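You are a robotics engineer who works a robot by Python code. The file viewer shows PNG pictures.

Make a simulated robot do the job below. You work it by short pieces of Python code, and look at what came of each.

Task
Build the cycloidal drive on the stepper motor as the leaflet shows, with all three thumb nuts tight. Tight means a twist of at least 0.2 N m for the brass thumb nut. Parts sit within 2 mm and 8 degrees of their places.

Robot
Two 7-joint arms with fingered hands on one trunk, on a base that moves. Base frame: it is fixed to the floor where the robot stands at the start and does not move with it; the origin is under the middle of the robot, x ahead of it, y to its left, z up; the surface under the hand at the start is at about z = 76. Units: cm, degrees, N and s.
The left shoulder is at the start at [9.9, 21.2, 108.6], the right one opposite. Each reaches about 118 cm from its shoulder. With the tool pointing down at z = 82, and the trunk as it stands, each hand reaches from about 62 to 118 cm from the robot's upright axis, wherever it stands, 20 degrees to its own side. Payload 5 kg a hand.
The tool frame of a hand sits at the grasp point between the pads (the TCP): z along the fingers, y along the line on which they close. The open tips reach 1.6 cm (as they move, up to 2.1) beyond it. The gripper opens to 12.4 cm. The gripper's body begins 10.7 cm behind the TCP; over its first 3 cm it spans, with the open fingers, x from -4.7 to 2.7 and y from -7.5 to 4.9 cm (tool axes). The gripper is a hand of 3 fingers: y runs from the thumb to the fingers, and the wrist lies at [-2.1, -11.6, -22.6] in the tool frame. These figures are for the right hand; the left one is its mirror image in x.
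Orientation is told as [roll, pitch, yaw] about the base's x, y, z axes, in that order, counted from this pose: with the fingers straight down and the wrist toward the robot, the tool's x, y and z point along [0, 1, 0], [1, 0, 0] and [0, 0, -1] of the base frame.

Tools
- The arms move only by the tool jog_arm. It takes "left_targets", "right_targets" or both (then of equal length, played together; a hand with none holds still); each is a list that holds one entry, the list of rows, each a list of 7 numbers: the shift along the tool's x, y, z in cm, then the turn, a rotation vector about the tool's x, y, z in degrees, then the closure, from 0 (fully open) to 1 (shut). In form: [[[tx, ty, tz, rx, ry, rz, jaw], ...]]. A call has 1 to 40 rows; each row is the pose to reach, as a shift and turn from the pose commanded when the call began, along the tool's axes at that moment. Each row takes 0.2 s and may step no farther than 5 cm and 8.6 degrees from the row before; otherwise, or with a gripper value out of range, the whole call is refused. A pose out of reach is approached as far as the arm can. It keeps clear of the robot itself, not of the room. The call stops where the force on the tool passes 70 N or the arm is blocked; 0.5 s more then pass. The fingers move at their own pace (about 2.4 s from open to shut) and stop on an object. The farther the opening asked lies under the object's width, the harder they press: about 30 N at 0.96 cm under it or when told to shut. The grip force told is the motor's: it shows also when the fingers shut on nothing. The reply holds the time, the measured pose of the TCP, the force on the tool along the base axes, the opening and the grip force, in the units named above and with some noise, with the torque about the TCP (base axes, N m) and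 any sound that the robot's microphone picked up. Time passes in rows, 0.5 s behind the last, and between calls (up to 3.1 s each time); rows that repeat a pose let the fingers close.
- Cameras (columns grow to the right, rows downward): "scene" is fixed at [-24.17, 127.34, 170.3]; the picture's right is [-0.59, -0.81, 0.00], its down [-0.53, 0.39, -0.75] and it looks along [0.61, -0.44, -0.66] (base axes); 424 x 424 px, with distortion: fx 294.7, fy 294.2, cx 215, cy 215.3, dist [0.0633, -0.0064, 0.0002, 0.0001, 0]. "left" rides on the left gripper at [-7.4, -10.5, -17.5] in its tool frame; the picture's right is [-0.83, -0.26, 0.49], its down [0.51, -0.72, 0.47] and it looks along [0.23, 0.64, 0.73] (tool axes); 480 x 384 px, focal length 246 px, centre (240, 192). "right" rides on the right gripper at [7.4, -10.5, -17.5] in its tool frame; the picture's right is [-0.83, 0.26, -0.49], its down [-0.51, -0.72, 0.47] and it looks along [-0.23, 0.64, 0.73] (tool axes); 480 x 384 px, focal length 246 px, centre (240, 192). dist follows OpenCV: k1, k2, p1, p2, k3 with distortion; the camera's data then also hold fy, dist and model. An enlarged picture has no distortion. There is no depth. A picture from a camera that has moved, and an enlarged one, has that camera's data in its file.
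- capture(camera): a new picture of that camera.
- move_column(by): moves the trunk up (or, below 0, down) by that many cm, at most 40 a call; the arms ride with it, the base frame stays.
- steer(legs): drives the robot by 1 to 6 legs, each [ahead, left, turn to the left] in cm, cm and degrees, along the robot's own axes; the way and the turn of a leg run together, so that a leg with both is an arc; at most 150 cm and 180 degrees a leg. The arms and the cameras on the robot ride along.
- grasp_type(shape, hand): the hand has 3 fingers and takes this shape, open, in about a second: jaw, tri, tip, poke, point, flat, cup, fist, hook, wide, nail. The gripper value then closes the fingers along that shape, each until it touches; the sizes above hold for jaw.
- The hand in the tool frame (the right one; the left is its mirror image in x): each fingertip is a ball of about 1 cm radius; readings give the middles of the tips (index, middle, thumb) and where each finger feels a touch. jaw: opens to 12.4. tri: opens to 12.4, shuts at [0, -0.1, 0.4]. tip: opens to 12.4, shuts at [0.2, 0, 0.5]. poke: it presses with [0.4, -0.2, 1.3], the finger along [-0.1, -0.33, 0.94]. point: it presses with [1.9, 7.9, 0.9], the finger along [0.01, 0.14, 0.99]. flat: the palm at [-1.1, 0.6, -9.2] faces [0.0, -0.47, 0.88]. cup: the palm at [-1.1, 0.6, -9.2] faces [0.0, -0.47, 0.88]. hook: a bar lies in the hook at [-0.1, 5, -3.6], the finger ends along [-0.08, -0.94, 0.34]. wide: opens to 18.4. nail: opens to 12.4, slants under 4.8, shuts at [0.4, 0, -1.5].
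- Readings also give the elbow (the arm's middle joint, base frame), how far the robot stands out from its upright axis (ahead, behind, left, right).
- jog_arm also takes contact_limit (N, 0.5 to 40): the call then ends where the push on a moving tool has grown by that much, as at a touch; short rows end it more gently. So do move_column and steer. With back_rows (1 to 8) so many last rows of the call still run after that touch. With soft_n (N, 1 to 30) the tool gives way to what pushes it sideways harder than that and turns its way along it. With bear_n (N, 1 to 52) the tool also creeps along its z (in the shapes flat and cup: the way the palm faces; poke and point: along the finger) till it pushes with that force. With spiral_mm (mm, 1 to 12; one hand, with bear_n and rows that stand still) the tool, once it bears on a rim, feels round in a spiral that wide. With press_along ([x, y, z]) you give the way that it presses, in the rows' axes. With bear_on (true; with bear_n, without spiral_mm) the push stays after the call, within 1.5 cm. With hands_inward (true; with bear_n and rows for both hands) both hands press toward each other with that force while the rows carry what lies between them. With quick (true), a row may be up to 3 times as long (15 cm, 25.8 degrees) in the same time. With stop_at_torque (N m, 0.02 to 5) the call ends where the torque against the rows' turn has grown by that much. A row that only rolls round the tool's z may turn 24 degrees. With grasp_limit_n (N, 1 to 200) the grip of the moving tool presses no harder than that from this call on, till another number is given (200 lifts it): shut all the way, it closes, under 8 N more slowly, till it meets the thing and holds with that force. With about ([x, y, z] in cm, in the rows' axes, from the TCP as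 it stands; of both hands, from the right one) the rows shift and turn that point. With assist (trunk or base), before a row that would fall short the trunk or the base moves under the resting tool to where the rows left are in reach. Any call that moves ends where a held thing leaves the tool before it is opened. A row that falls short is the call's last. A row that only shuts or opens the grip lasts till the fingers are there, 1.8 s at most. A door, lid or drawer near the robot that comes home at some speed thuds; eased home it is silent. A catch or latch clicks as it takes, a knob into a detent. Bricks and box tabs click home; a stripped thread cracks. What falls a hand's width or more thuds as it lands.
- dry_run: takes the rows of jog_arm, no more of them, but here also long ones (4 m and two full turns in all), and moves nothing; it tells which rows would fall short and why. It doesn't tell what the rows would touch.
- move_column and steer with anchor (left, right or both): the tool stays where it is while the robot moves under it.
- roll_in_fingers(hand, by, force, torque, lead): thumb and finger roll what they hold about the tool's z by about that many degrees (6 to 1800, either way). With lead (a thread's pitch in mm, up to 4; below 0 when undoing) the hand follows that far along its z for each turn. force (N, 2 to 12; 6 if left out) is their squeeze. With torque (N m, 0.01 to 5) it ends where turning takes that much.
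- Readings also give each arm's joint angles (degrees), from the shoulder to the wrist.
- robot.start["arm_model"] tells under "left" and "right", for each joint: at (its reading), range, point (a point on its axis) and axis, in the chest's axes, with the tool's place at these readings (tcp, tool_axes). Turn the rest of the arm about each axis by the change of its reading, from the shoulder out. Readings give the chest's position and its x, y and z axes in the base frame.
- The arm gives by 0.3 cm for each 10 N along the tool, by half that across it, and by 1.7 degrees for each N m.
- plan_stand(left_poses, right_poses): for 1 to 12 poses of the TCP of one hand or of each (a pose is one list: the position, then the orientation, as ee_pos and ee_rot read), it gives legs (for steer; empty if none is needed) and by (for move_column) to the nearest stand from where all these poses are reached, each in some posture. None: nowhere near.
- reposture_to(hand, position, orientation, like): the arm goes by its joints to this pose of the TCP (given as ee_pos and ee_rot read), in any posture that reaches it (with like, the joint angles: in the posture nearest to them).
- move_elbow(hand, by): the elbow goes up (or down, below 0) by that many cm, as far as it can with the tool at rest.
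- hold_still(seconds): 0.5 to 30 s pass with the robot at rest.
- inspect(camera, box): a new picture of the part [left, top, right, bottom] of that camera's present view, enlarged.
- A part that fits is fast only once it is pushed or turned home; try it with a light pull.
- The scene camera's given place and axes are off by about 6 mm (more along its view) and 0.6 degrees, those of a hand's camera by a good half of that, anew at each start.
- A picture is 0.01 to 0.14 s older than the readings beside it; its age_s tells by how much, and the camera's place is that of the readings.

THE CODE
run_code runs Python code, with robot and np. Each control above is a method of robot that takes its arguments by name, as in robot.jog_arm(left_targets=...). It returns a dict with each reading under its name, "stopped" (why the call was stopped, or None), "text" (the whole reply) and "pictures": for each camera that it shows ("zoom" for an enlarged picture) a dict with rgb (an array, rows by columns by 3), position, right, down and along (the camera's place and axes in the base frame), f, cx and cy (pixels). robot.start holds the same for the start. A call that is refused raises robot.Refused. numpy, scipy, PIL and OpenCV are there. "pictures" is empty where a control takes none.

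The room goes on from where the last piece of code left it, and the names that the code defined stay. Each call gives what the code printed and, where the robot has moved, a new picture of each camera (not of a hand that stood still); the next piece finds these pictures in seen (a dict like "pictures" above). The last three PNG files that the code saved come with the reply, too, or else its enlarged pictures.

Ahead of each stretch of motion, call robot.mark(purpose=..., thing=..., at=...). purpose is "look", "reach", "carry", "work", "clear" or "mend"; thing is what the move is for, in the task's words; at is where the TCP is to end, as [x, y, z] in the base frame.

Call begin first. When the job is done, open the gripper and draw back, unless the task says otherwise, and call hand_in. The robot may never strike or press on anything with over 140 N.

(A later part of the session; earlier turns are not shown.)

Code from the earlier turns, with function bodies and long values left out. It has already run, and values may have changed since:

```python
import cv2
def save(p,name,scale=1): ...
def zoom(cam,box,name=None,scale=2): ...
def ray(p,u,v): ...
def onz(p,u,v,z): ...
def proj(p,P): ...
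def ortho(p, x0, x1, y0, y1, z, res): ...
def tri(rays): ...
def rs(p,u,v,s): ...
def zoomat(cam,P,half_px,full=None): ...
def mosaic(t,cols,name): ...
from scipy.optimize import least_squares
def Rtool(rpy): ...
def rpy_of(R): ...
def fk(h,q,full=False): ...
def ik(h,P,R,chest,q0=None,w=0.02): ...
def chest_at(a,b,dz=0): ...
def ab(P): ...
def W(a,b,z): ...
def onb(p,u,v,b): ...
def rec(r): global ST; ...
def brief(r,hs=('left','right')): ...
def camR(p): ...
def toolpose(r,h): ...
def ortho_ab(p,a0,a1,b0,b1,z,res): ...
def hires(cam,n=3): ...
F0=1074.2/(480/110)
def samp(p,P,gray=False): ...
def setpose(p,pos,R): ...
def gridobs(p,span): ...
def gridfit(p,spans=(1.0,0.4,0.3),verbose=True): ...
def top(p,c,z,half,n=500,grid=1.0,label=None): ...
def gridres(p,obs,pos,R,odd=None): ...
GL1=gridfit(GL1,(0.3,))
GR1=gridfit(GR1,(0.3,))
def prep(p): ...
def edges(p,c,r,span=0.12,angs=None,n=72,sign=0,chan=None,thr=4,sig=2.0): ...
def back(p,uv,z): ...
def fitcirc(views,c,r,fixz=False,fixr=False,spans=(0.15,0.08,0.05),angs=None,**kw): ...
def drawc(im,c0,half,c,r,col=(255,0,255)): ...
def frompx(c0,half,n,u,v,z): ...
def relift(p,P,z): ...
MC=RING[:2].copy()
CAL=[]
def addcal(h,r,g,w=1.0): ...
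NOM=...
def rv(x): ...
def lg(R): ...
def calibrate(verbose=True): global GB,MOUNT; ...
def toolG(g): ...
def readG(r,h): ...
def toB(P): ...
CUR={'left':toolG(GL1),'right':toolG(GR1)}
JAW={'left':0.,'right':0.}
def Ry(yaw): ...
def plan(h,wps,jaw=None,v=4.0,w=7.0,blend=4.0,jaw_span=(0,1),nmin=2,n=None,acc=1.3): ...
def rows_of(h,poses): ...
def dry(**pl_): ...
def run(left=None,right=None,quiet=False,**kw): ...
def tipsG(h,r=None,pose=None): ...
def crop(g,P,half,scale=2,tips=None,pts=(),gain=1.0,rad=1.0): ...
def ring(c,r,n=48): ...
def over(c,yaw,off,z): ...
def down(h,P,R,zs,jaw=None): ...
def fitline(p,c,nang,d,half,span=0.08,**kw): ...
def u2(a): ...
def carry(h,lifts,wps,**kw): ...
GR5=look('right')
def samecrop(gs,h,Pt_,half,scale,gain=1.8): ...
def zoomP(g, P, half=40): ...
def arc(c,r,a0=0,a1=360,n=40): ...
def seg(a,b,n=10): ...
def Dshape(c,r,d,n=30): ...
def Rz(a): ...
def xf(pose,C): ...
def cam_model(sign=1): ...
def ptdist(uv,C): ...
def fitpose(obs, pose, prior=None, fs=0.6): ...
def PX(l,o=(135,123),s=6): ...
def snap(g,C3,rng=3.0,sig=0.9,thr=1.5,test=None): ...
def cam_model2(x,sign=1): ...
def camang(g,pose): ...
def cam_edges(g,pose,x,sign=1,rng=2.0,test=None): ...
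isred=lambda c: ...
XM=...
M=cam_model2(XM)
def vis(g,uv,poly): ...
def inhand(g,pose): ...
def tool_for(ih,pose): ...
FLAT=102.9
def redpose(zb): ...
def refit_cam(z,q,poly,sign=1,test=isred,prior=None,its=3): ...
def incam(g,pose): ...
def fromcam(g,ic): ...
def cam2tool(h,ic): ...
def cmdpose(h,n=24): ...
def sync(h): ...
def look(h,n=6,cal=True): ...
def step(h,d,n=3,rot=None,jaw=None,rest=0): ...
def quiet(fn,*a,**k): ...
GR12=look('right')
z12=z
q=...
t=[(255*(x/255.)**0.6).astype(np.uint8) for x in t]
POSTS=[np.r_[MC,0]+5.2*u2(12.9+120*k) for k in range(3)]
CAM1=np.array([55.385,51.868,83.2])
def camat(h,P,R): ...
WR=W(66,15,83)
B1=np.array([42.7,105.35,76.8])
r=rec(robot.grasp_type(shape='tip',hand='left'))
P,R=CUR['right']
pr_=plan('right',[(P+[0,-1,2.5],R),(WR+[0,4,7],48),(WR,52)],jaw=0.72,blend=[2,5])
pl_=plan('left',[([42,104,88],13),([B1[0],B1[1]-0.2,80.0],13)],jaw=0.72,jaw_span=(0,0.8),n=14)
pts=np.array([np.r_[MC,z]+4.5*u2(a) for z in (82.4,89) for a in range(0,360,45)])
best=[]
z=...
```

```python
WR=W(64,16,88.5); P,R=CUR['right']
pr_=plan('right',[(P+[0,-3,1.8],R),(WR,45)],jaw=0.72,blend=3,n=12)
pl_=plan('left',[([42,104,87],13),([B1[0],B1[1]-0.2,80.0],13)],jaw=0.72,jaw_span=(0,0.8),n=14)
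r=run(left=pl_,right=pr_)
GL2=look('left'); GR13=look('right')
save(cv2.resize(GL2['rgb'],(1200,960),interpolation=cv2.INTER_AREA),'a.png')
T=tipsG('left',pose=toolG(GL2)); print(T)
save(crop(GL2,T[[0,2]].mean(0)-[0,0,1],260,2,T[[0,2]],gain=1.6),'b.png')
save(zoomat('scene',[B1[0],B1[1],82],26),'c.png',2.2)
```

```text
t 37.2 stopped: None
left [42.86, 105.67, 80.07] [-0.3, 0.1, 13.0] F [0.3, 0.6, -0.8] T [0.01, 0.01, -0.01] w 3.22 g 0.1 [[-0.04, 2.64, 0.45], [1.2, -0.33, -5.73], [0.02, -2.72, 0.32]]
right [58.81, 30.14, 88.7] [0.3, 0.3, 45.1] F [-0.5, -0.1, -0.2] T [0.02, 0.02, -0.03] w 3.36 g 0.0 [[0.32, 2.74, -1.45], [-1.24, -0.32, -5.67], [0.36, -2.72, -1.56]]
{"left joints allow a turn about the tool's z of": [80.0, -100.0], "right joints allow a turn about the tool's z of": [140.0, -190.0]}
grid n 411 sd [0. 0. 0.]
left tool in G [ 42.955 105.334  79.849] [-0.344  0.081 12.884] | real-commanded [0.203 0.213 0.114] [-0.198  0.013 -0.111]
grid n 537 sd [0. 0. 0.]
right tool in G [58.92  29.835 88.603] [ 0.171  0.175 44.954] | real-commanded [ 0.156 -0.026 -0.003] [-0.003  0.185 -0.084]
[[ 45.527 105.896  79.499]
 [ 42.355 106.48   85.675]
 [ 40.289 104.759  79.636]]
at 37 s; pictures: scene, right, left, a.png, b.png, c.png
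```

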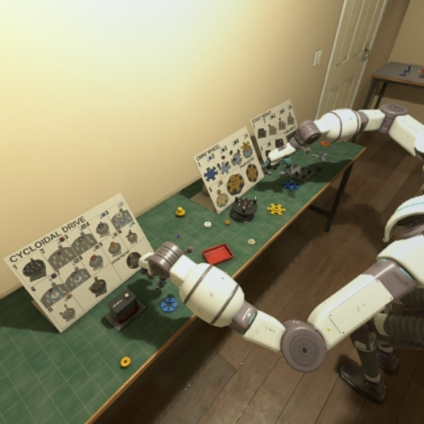

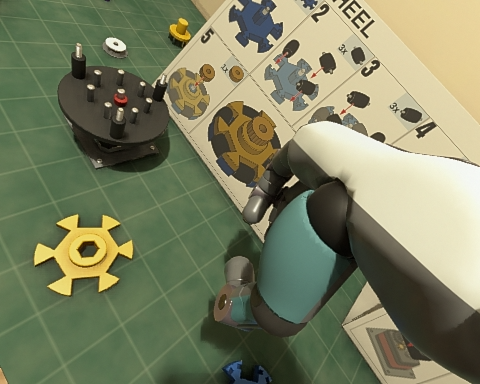

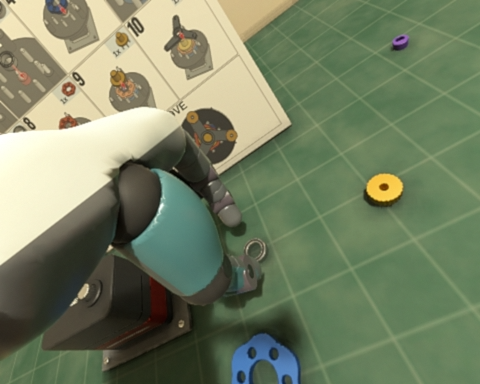

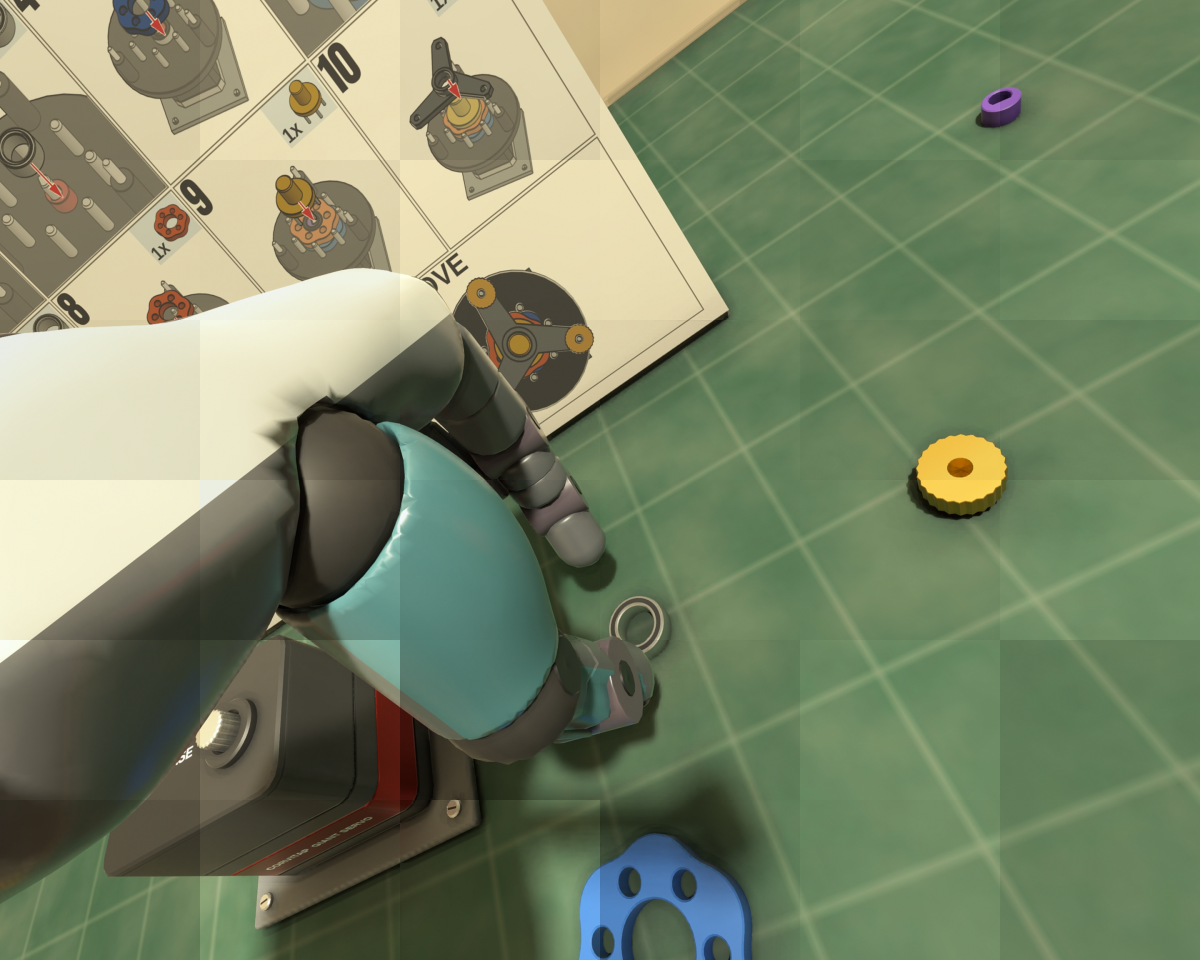

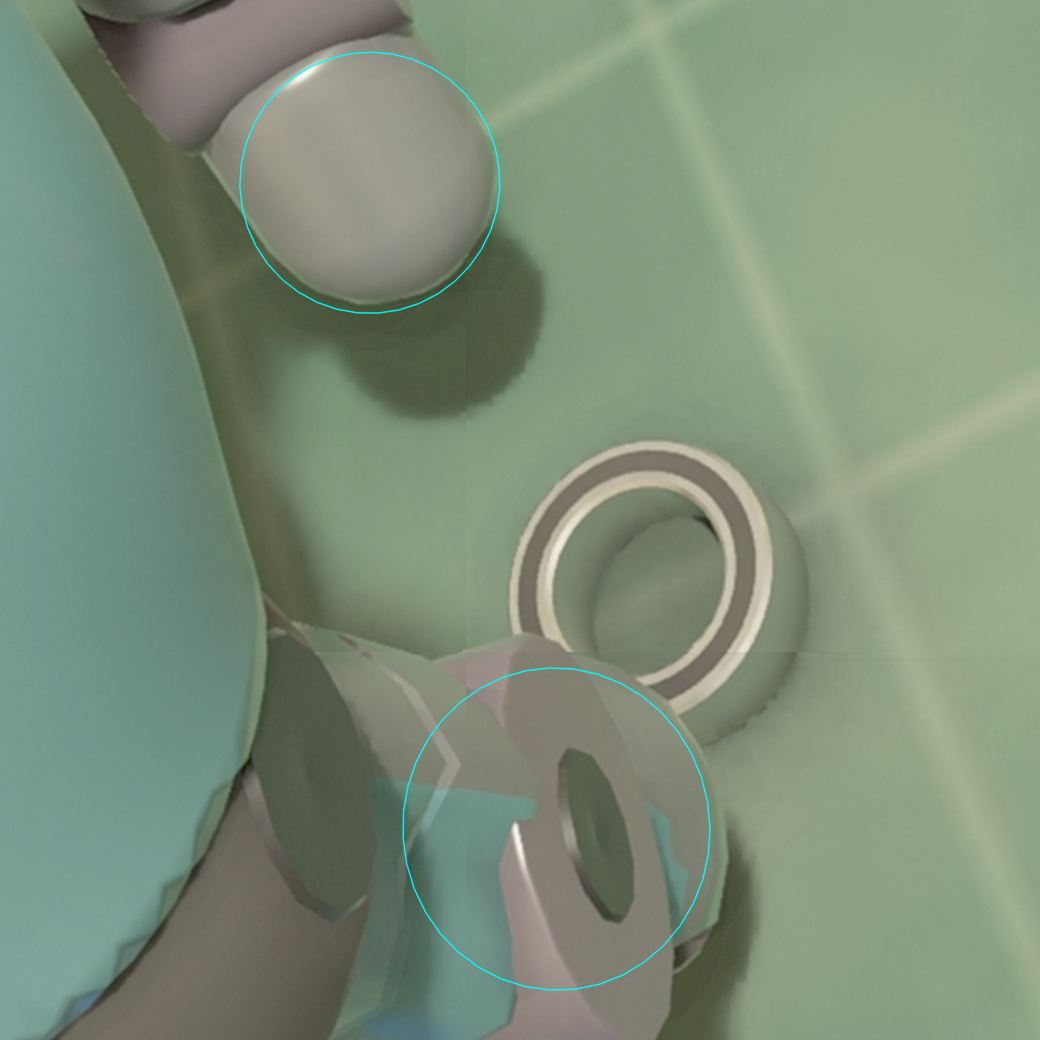

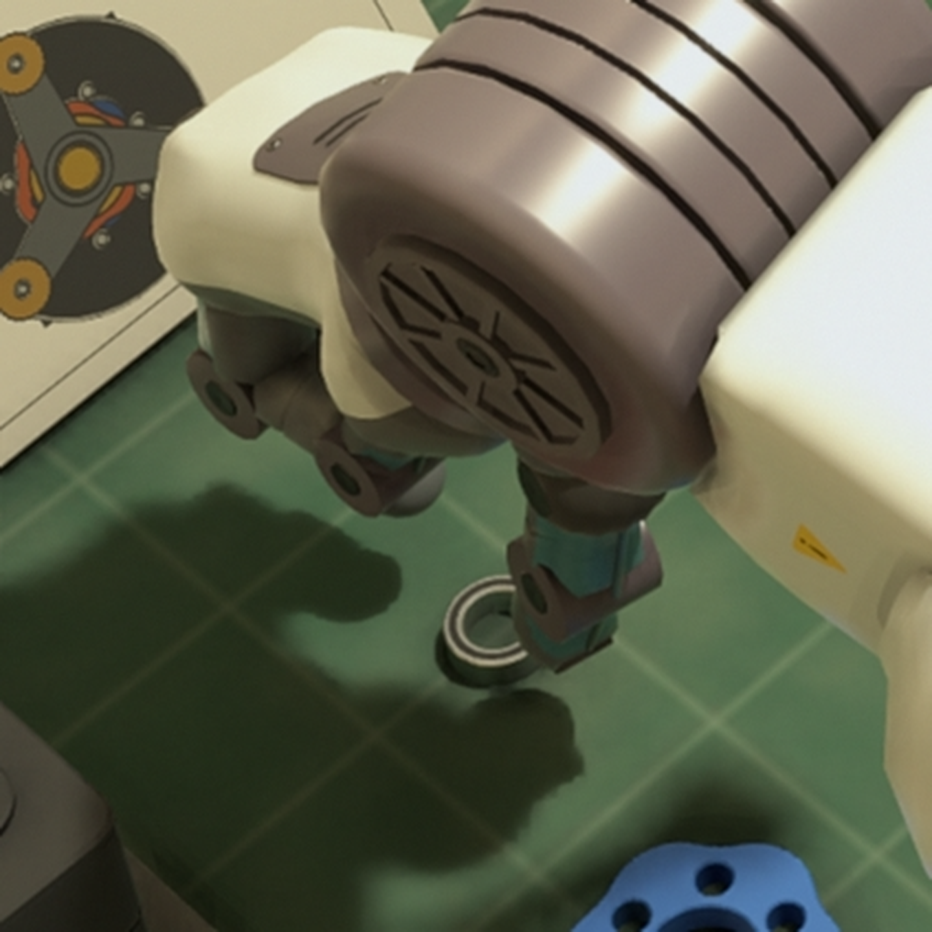

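```python
calibrate()
zb1=zoomP(GL2,B1)
im=top(zb1,B1,76.8,1.8,n=720,grid=0.1)
BLUE=np.array([33.1,105.85,76.8])
mosaic([im,top(GL2,BLUE,76.8,3.6,n=720)],2,'a.png')
c=frompx(B1,1.8,720,360,360,76.8)
```

```text
G-base [ 0.029 -0.345 -0.169] -0.152 | L [0.403 0.123 0.488] +- [0.045 0.065 0.184] [ 0.438 -0.189  0.189] | R [-0.159  0.423 -0.215] +- [0.029 0.029 0.182] [ 0.083  0.385 -0.089] rms 0.94
at 37 s; pictures: a.png
```

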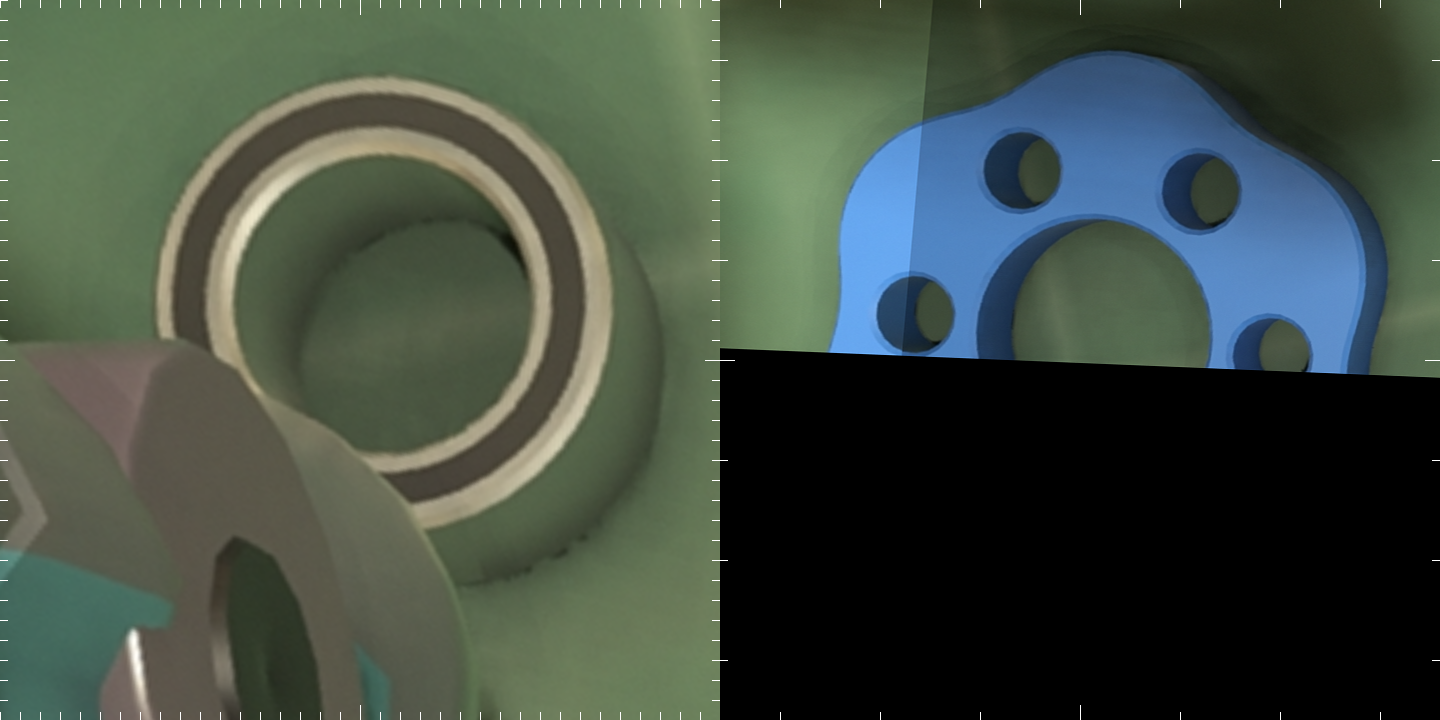

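```python
c=frompx(B1,1.8,720,379,298,76.8)
angs=[np.r_[np.linspace(170,425,60)]]
for rr,ch in ((1.03,(1,1,1)),(0.87,(-1,-1,-1))): print(fitcirc([zb1],c,rr,fixz=True,spans=(0.05,0.03),angs=angs,chan=ch))
B1=fitcirc([zb1],c,1.03,fixz=True,spans=(0.05,0.03),angs=angs,chan=(1,1,1))[0][:3]
P=over(B1,13,(0.275,0.03),78.6)
ps=plan('left',[(P,13)],v=0.8)+down('left',P,Ry(13),[78.1,77.75,77.55,77.43,77.33,77.23,77.13,77.03,76.93])
r=run(left=ps,contact_limit=2.5)
GL3=look('left')
P,R=toolG(GL3); T=tipsG('left',pose=(P,R)); print(T,'bearing in tool',R.T@(B1-P))
save(crop(GL3,T[[0,2]].mean(0)-[0,0,0.3],260,2,T[[0,2]],gain=1.6),'a.png')
```

```text
(array([ 43.001, 105.258,  76.8  ,   1.035]), 0.0019, 1.0)
(array([ 43.   , 105.256,  76.8  ,   0.863]), 0.0028, 1.0)
t 40.2 stopped: stopped in row 13 (left hand): the force on the tool changed by as much as was asked; the commanded pose now lies on the row's line, as far along as the tool got
left [42.83, 105.34, 77.72] [-0.3, 0.0, 13.0] F [-0.8, -0.5, 0.4] T [0.02, -0.03, 0.0] w 3.42 g 0.1 [[-0.08, 2.71, 0.52], [1.2, -0.33, -5.73], [0.02, -2.81, 0.41]]
{'left_touch': [[-0.52, 2.94, 1.75], None, None], "left joints allow a turn about the tool's z of": [80.0, -170.0], 'stopped in row 13 (left hand)': "the force on the tool changed by as much as was asked; the commanded pose now lies on the row's line, as far along as the tool got"}
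grid n 349 sd [0. 0. 0.]
left tool in G [ 43.072 104.972  77.533] [-0.305  0.016 12.868] | real-commanded [ 0.029 -0.042  0.053] [-0.367 -0.055 -0.12 ]
[[ 45.732 105.495  77.013]
 [ 42.478 106.099  83.256]
 [ 40.329 104.364  77.124]] bearing in tool [ 0.298 -0.006  0.731]
at 40 s; pictures: scene, left, a.png
```

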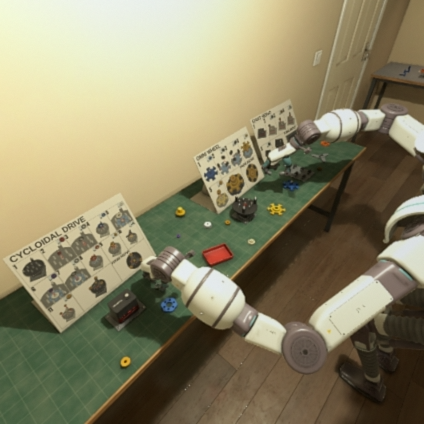

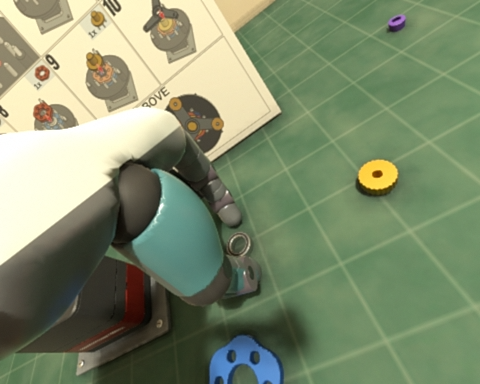

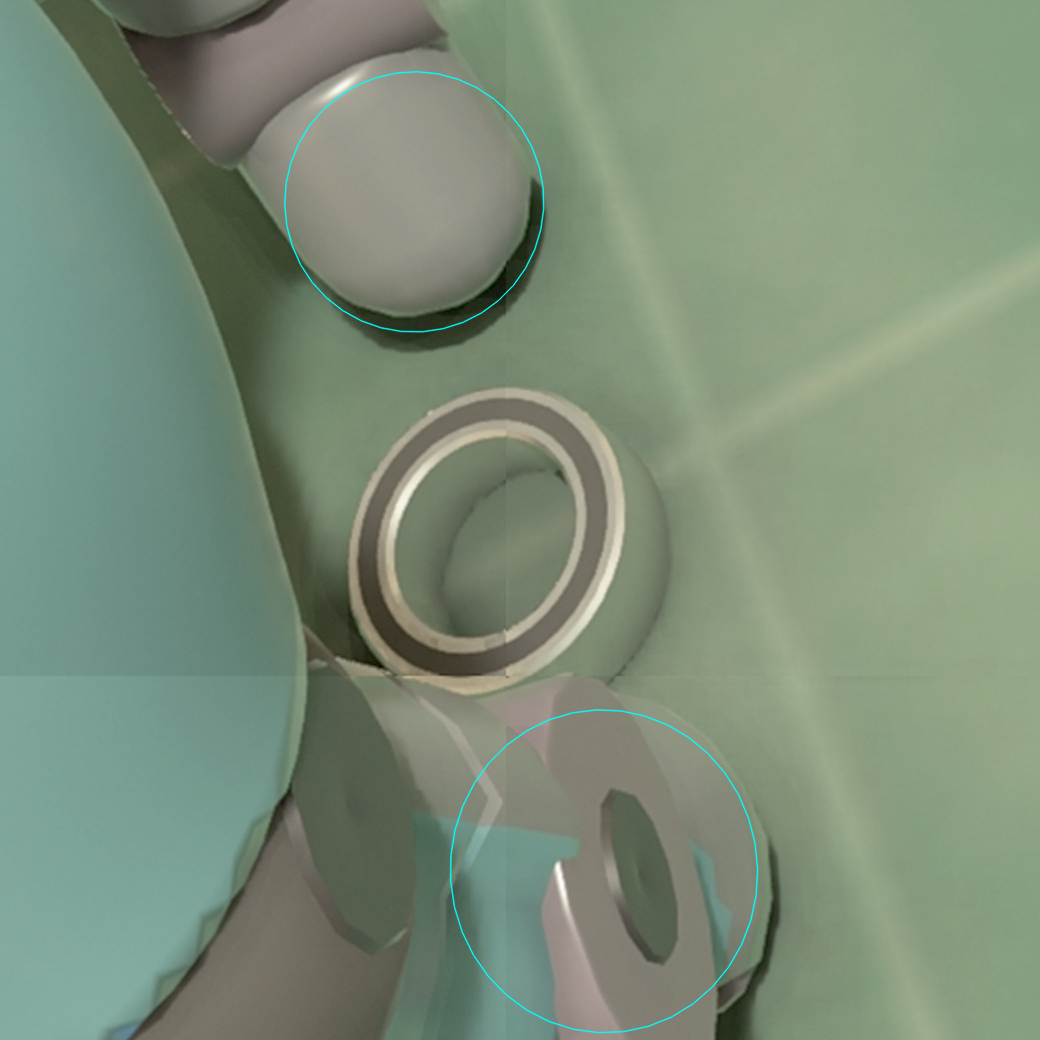

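```python
_cal=calibrate
import inspect as _i
def calibrate(verbose=True):
    global MOUNT,GB
    C0=np.array([55,50,0.])
    def un(x):
        Rg=rv([0,0,x[3]]); tg=x[:3]+C0-Rg@C0
        M_={h:(NOM[h][0]+x[4+12*i:7+12*i],rv(x[7+12*i:10+12*i])@NOM[h][1]) for i,h in enumerate(('left','right'))}
        N={h:(NOM[h][0]+x[10+12*i:13+12*i],rv(x[13+12*i:16+12*i])@NOM[h][1]) for i,h in enumerate(('left','right'))}
        return Rg,tg,M_,N
    def f(x):
        Rg,tg,M_,N=un(x); e=[[x[2]/0.01]]
        for h,P,R,(pn,Rn),(pc,Rc),w in CAL:
            Rt=Rc@M_[h][1].T; Pt=pc-Rt@M_[h][0]
            e+=[w*(Rg@P+tg-Pt)/0.06,w*lg(Rg@R@Rt.T)/np.radians(0.08)]
            e+=[w*(Rg@pn+tg-(Pt+Rt@N[h][0]))/0.06,w*lg(Rg@Rn@(Rt@N[h][1]).T)/np.radians(0.08)]
        for i in range(2): e+=[x[4+12*i:7+12*i]/0.3,x[7+12*i:10+12*i]/np.radians(0.3),x[10+12*i:13+12*i]/0.03,x[13+12*i:16+12*i]/np.radians(0.1)]
        return np.concatenate(e)
    s=least_squares(f,XCAL[0],loss='soft_l1',f_scale=2); XCAL[0]=s.x; Rg,tg,MOUNT,N=un(s.x); GB=(Rg,tg)
    sd=np.sqrt(np.diag(np.linalg.inv(s.jac.T@s.jac)))
    if verbose: print('G-base',s.x[:3],np.degrees(s.x[3]).round(3),'| L',s.x[4:7],'+-',sd[4:7],np.degrees(s.x[7:10]),'| R',s.x[16:19],'+-',sd[16:19],np.degrees(s.x[19:22]),'rms',np.sqrt(np.mean(s.fun**2)).round(2))
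XCAL=[np.zeros(28)]; calibrate(); sync('left'); sync('right')
P,R=CUR['left']
r=run(left=[(P,R,1.0)],bear_n=2,grasp_limit_n=5)
GL4=look('left')
P,R=toolG(GL4); T=tipsG('left',pose=(P,R)); print(T)
def bear_model(): return [arc([0,0,0],1.035,n=90),arc([0,0,0],0.863,n=90),arc([0,0,-0.04],1.14,n=90),arc([0,0,-0.04],0.755,n=90),arc([0,0,-0.76],1.14,n=90),arc([0,0,-0.76],0.755,n=90)]
BM=bear_model()
zb=zoomP(GL4,B1); qb=(B1,np.eye(3))
mosaic([crop(zb,B1-[0,0,0.3],170,2.5,pts=[xf(qb,c) for c in BM],gain=1.5),crop(zb,B1-[0,0,0.3],170,2.5,T[[0,2]],gain=1.5)],2,'a.png')
```

```text
G-base [ 0.029 -0.34  -0.   ] -0.177 | L [0.374 0.137 0.655] +- [0.039 0.064 0.034] [ 0.444 -0.2    0.148] | R [-0.161  0.432 -0.047] +- [0.028 0.027 0.021] [ 0.082  0.384 -0.114] rms 0.92
t 41.7 stopped: None
left [42.88, 105.24, 77.74] [-0.3, 0.0, 13.0] F [0.1, -0.6, 2.2] T [-0.04, -0.01, 0.01] w 1.58 g 3.5 [[-0.32, 1.59, 0.5], [1.33, -0.55, -6.11], [0.02, -1.72, 0.32]]
{'left_touch': [[-0.03, 0.99, 1.0], None, [0.17, -1.02, 1.0]], "left joints allow a turn about the tool's z of": [80.0, -170.0]}
grid n 352 sd [0. 0. 0.]
left tool in G [ 43.094 104.935  77.769] [-0.296  0.01  12.859] | real-commanded [-0.048 -0.056  0.104] [-0.347 -0.082 -0.122]
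[[ 44.716 104.974  77.27 ]
 [ 42.256 106.14   83.872]
 [ 41.413 104.57   77.449]]
at 42 s; pictures: scene, left, a.png
```

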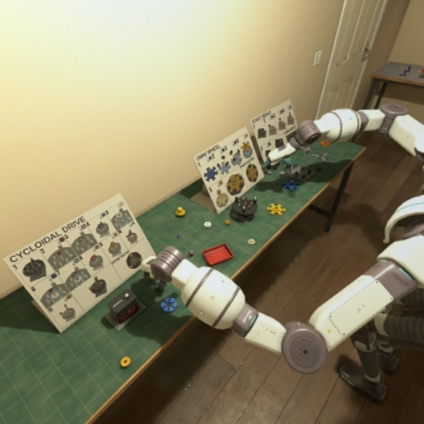

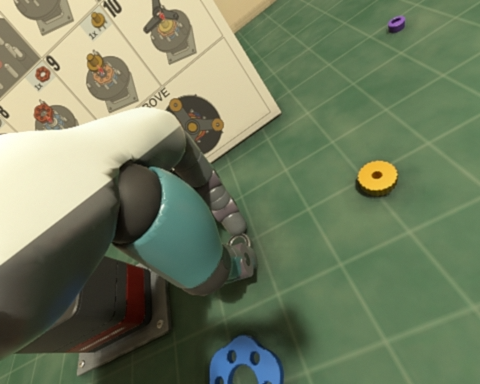

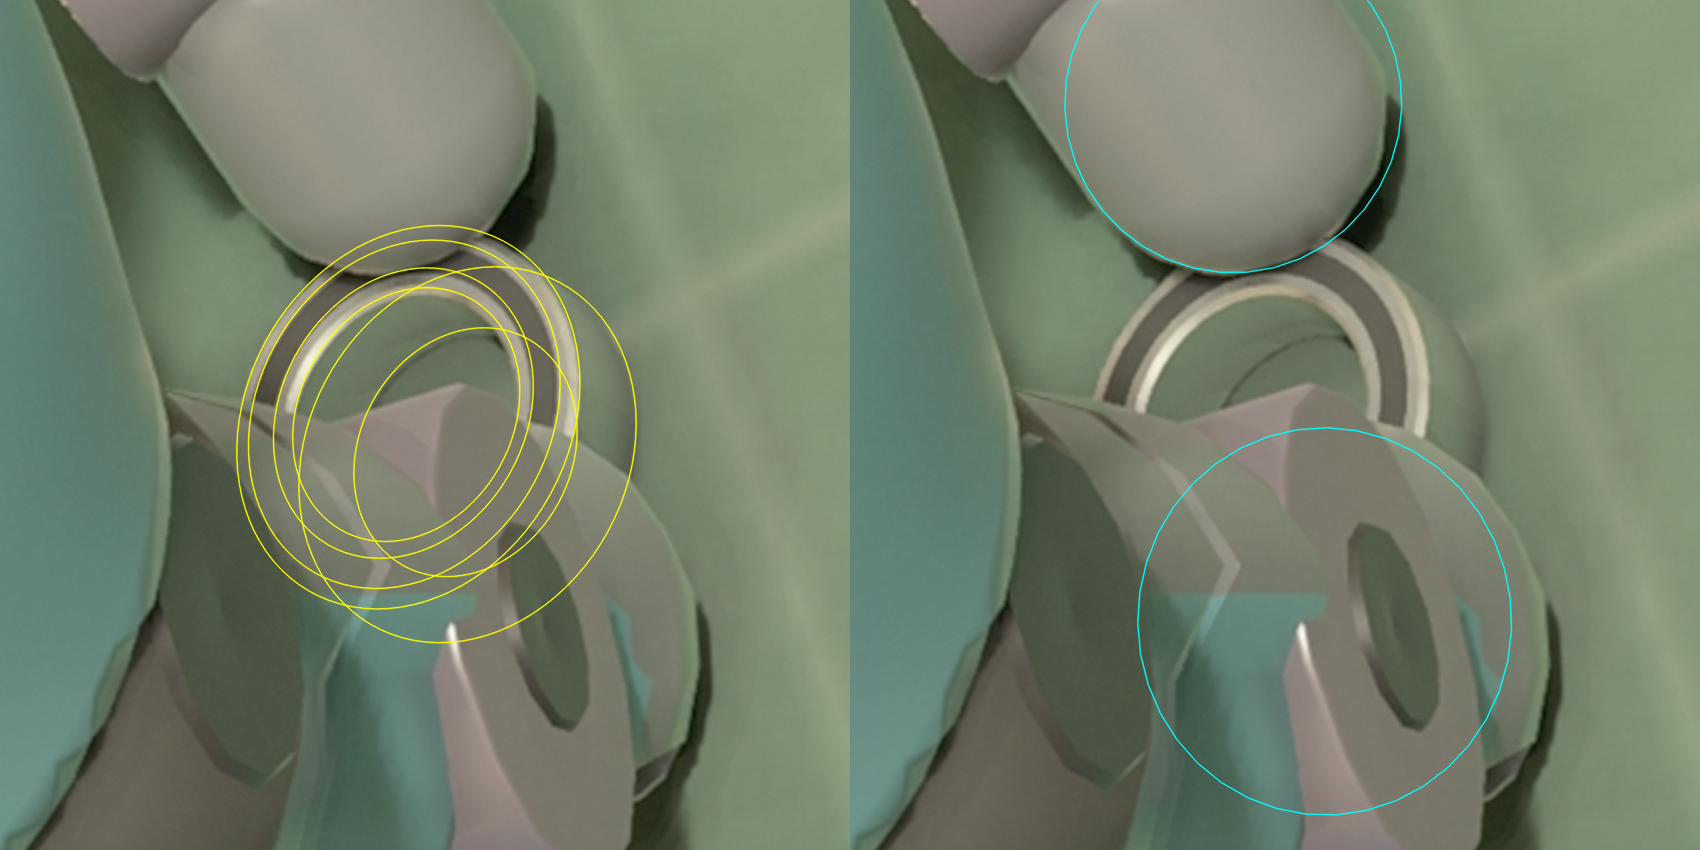

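```python
def bear_edges(g,pose,rng=2.5,extra=False):
    a=camang(g,pose); L=[(0,BM[0]),(1,BM[1])]
    if extra: L+=[(3,arc([0,0,-0.04],0.755,a+110,a+250,30))]
    out=[]
    for k,C in L:
        uv=snap(g,xf(pose,C),rng,thr=4,test=lambda c:c.max()<120 and c[0]>=c[1]*0.95)
        if len(uv): out.append((k,uv))
    return out
def refit(views,q,model,edgefn,prior=None,its=4,**kw):
    import io,contextlib
    for it in range(its):
        obs=[]
        for z,poly_ in views:
            for k,uv in edgefn(z,q,**kw):
                if poly_ is not None: uv=uv[vis(z,uv,poly_)]
                if len(uv): obs.append((z,model[k],uv))
        with contextlib.redirect_stdout(io.StringIO()) as b: q=fitpose(obs,q,prior,fs=0.4)
    print(sum(len(o[2]) for o in obs),'pts',b.getvalue().strip()); return q
def croppoly(g,P,half,scale,l):
    u,v=proj(g,P)[0]; return (np.array(l,float)+.5)/scale+[int(u-half),int(v-half)]
def tofull(z,poly_): return poly_-[z['cx'],z['cy']]
def tozoom(z,poly_): return poly_+[z['cx'],z['cy']]
polyB=tofull(zb,croppoly(zb,B1-[0,0,0.3],170,2.5,[(235,392),(300,405),(380,400),(460,372),(530,410),(640,440),(660,300),(500,225),(480,252),(400,288),(320,280),(290,270)]))
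noyaw=lambda q0:(lambda q:np.array([lg(q[1]@q0[1].T)[2]*10]))
qb4=refit([(zb,tozoom(zb,polyB))],(B1,np.eye(3)),BM,bear_edges,noyaw((0,np.eye(3))))
icb4=incam(GL4,qb4)
P,R=CUR['left']
robot.mark(purpose='carry',thing='first bearing',at=toB([*CAM1[:2],84.5]))
r=run(left=down('left',P,R,P[2]+np.array([0.3,0.8,1.3])))
GL5=look('left')
qb=fromcam(GL5,icb4); zb5=zoomP(GL5,qb[0])
mosaic([crop(zb5,qb[0]-[0,0,0.3],170,2.5,pts=[xf(qb,c) for c in BM[:2]],gain=1.5),crop(zb5,qb[0]-[0,0,0.3],170,2.5,gain=1.5)],2,'a.png')
```

```text
64 pts pose [ 42.978 105.288  76.784] rpy [ 0.1 -0.  -0. ] axis [-0.    -0.002  1.   ] sd px 0.06 +- [0.06  0.058 0.115] [0.5 0.3 1.4]
t 42.9 stopped: stopped in row 3 (left hand): the held thing left the tool; the commanded pose is now the measured one
left [42.99, 105.15, 78.52] [-0.3, 0.1, 13.0] F [-0.5, -0.3, -0.2] T [0.0, 0.01, -0.01] w 0.0 g 1.6 [[-0.3, 0.97, 0.64], [1.26, -0.36, -5.7], [-0.03, -1.1, 0.39]]
{"left joints allow a turn about the tool's z of": [80.0, -100.0], 'stopped in row 3 (left hand)': 'the held thing left the tool; the commanded pose is now the measured one'}
grid n 375 sd [0. 0. 0.]
left tool in G [ 43.142 104.983  78.485] [-0.315  0.073 12.863] | real-commanded [ 0.019 -0.01  -0.058] [-0.013  0.063 -0.022]
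at 43 s; pictures: scene, left, a.png
```

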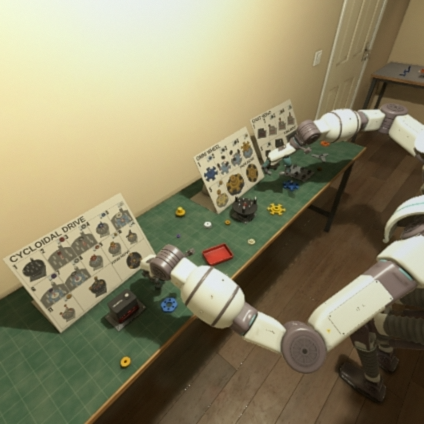

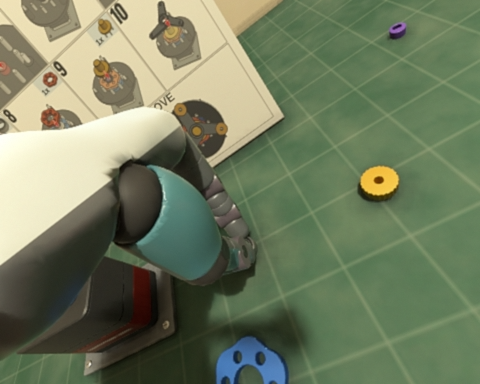

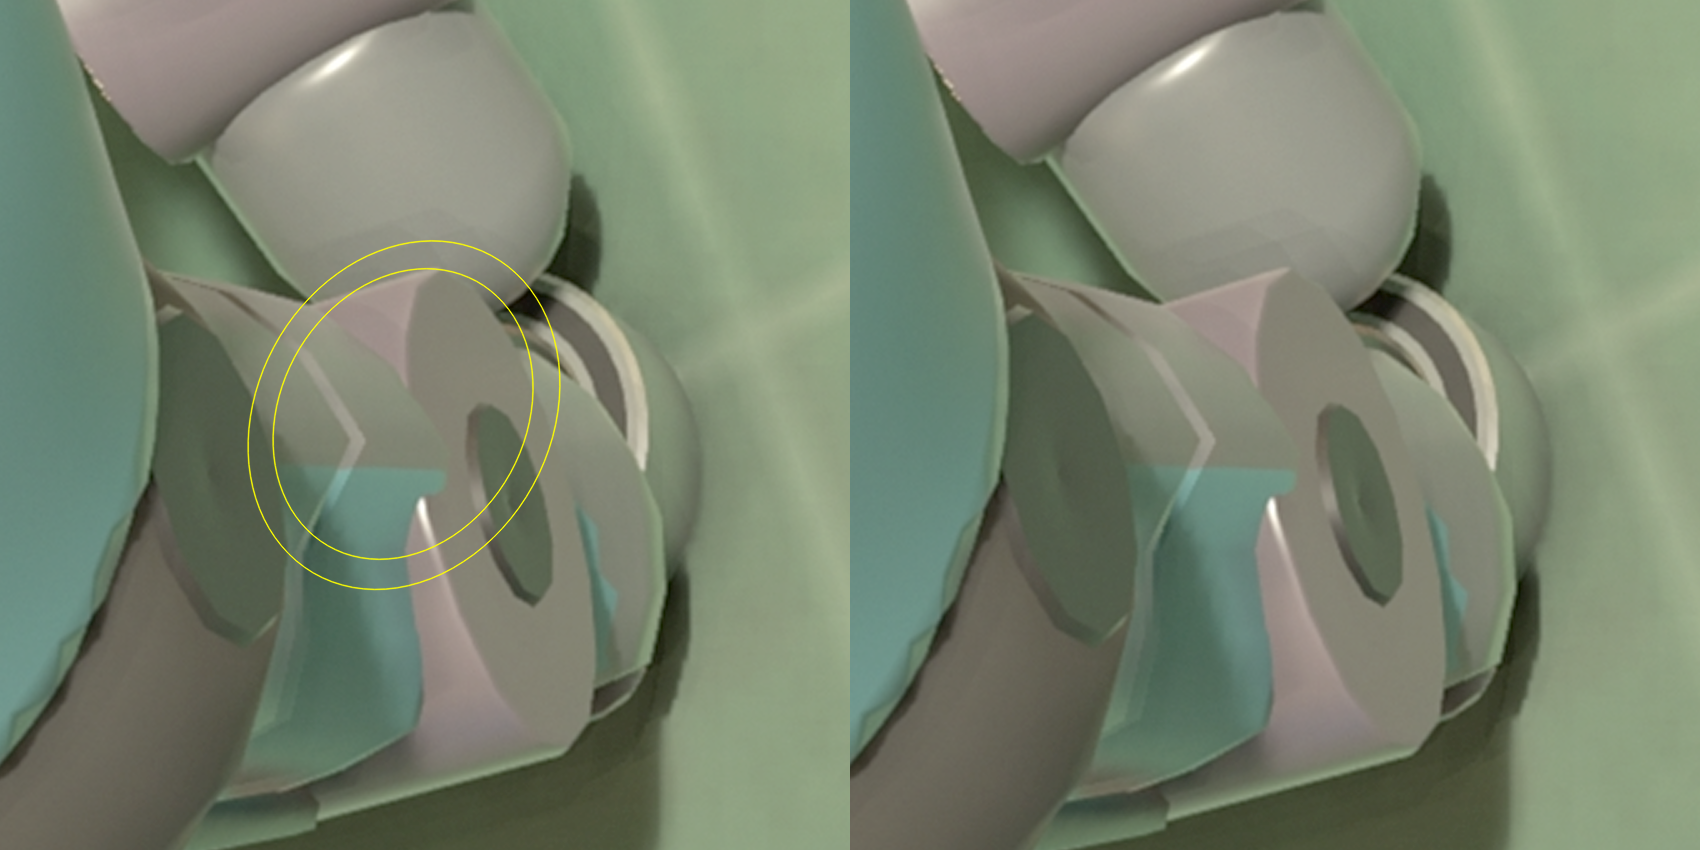

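```python
robot.mark(purpose='mend',thing='first bearing',at=toB([B1[0],B1[1]+0.3,79.0]))
P,R=CUR['left']
Pn=over(B1,13,(-0.38,-0.15),80.0)
r=run(left=plan('left',[(Pn,13)],v=1.2,jaw=0.8,jaw_span=(0.3,1)),quiet=True)
r=rec(robot.grasp_type(shape='nail',hand='left')); JAW['left']=0.0; brief(r,('left',)); sync('left')
GL6=look('left')
zb6=zoomP(GL6,B1)
print(fitcirc([zb6],B1,1.035,fixz=True,fixr=True,spans=(0.25,0.1,0.03),chan=(1,1,1)))
save(top(zb6,B1,76.8,1.8,n=720,grid=0.1),'a.png')
```

```text
t 44.9 stopped: None
left [42.86, 105.93, 79.88] [-0.3, 0.0, 13.0] F [0.9, 0.1, -0.6] T [-0.03, -0.04, -0.01] w 11.93 g 0.0 [[-0.06, 6.99, 0.27], [1.27, -0.53, -5.68], [0.05, -7.13, 0.22]]
grid n 398 sd [0. 0. 0.]
left tool in G [ 43.029 105.643  79.877] [-0.3    0.047 12.857] | real-commanded [-0.058 -0.024 -0.086] [-0.311 -0.004 -0.196]
(array([ 42.969, 105.279,  76.8  ,   1.035]), 0.0019, 1.0)
at 45 s; pictures: scene, left, a.png
```

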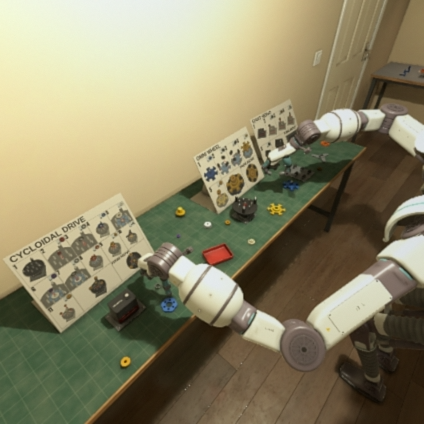

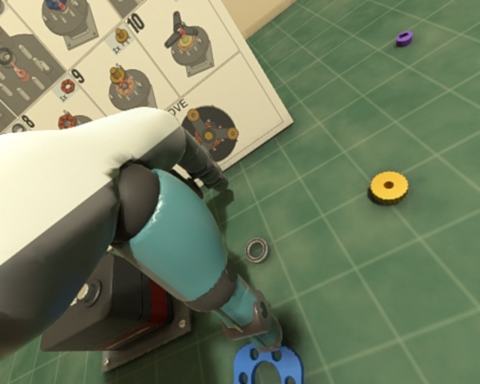

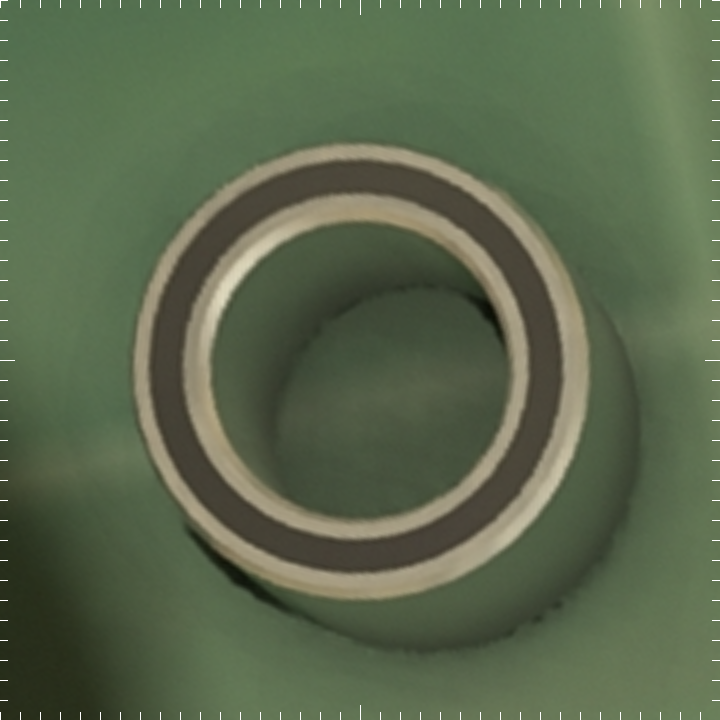

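```python
B1=np.array([42.969,105.279,76.8])
robot.mark(purpose='reach',thing='first bearing',at=toB(over(B1,13,(-0.33,-0.18),76.05)))
P,R=CUR['left']; Pn=over(B1,13,(-0.33,-0.18),79.0)
ps=[(P+(Pn-P)*(k+1)/8,Ry(13),0.78) for k in range(8)]+down('left',Pn,Ry(13),[78.6,78.0,77.4,76.9,76.5,76.25,76.1,76.05],jaw=0.78)
r=run(left=ps,contact_limit=3)
GL7=look('left')
P,R=toolG(GL7); T=tipsG('left',pose=(P,R)); print(T,'bearing in tool',R.T@(B1-P))
zb7=zoomP(GL7,B1)
save(crop(zb7,B1,190,2.7,T[[0,2]],gain=1.6,rad=0.9),'a.png')
```

```text
t 48.4 stopped: None
left [43.05, 105.95, 76.03] [-0.3, 0.0, 13.0] F [0.3, -0.8, 0.4] T [-0.04, -0.02, -0.03] w 2.87 g 0.1 [[-0.43, 2.42, -1.54], [1.27, -0.53, -5.68], [-0.32, -2.48, -1.71]]
{"left joints allow a turn about the tool's z of": [80.0, -110.0]}
grid n 295 sd [0. 0. 0.]
left tool in G [ 43.15  105.539  76.066] [-0.295  0.029 12.857] | real-commanded [ 0.114 -0.093 -0.011] [-0.294 -0.097 -0.085]
[[ 45.604 105.667  77.607]
 [ 42.347 106.689  81.74 ]
 [ 40.802 104.684  77.779]] bearing in tool [-0.217 -0.235 -0.733]
at 48 s; pictures: scene, left, a.png
```

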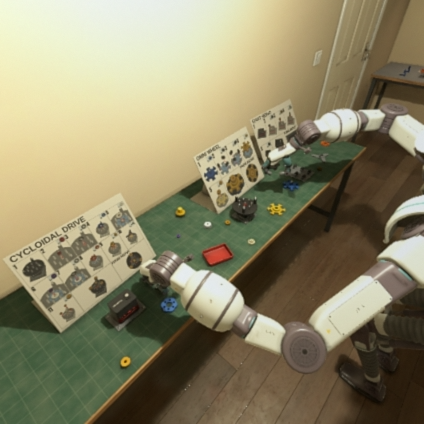

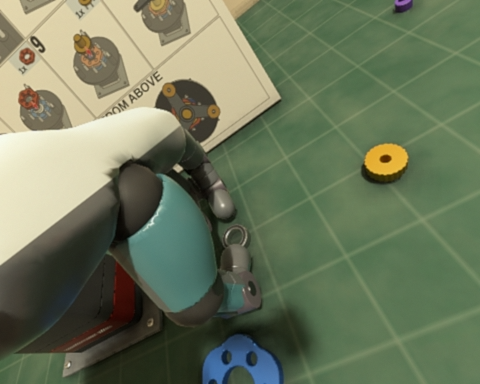

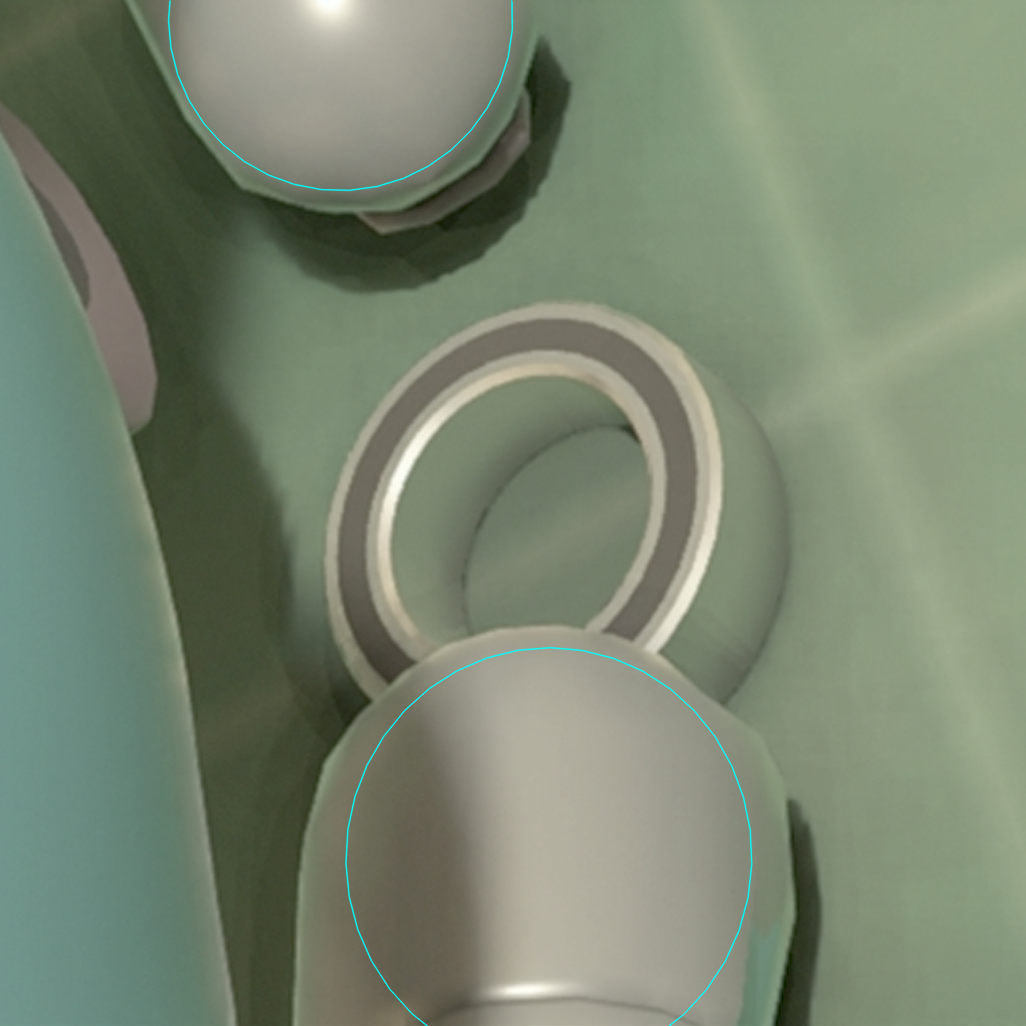

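```python
P,R=toolG(GL7)
X=back(zb7,croppoly(zb7,B1,190,2.7,[(382,232),(425,226),(490,186),(528,148)]),76.5); print((X-P)@R)
P,R=CUR['left']; Pn=P+R@np.array([0.12,-0.03,0])
r=run(left=[(Pn,R,0.78),(Pn,R,1.0)],grasp_limit_n=5)
GL8=look('left')
zb8=zoomP(GL8,B1)
mosaic([crop(zb8,B1-[0,0,0.3],170,2.5,pts=[xf((B1,np.eye(3)),c) for c in BM[:2]],gain=1.5),crop(zb8,B1-[0,0,0.3],170,2.5,gain=1.5)],2,'a.png')
```

```text
[[ 0.168  1.903 -0.436]
 [-0.082  1.793 -0.435]
 [-0.508  1.804 -0.432]
 [-0.781  1.894 -0.431]]
t 50.1 stopped: None
left [42.96, 105.97, 76.05] [-0.3, 0.0, 13.0] F [-0.2, 0.4, 0.6] T [-0.02, 0.01, -0.02] w 1.39 g 5.3 [[-0.6, 1.68, -1.36], [1.32, -0.45, -6.35], [-0.31, -2.11, -1.57]]
{'left_touch': [[-0.33, 0.92, -0.56], None, [-0.26, -1.38, -0.64]], "left joints allow a turn about the tool's z of": [80.0, -110.0]}
grid n 293 sd [0. 0. 0.]
left tool in G [ 43.09  105.612  76.06 ] [-0.294  0.028 12.856] | real-commanded [ 0.15  -0.105 -0.055] [-0.266 -0.109 -0.137]
at 50 s; pictures: scene, left, a.png
```

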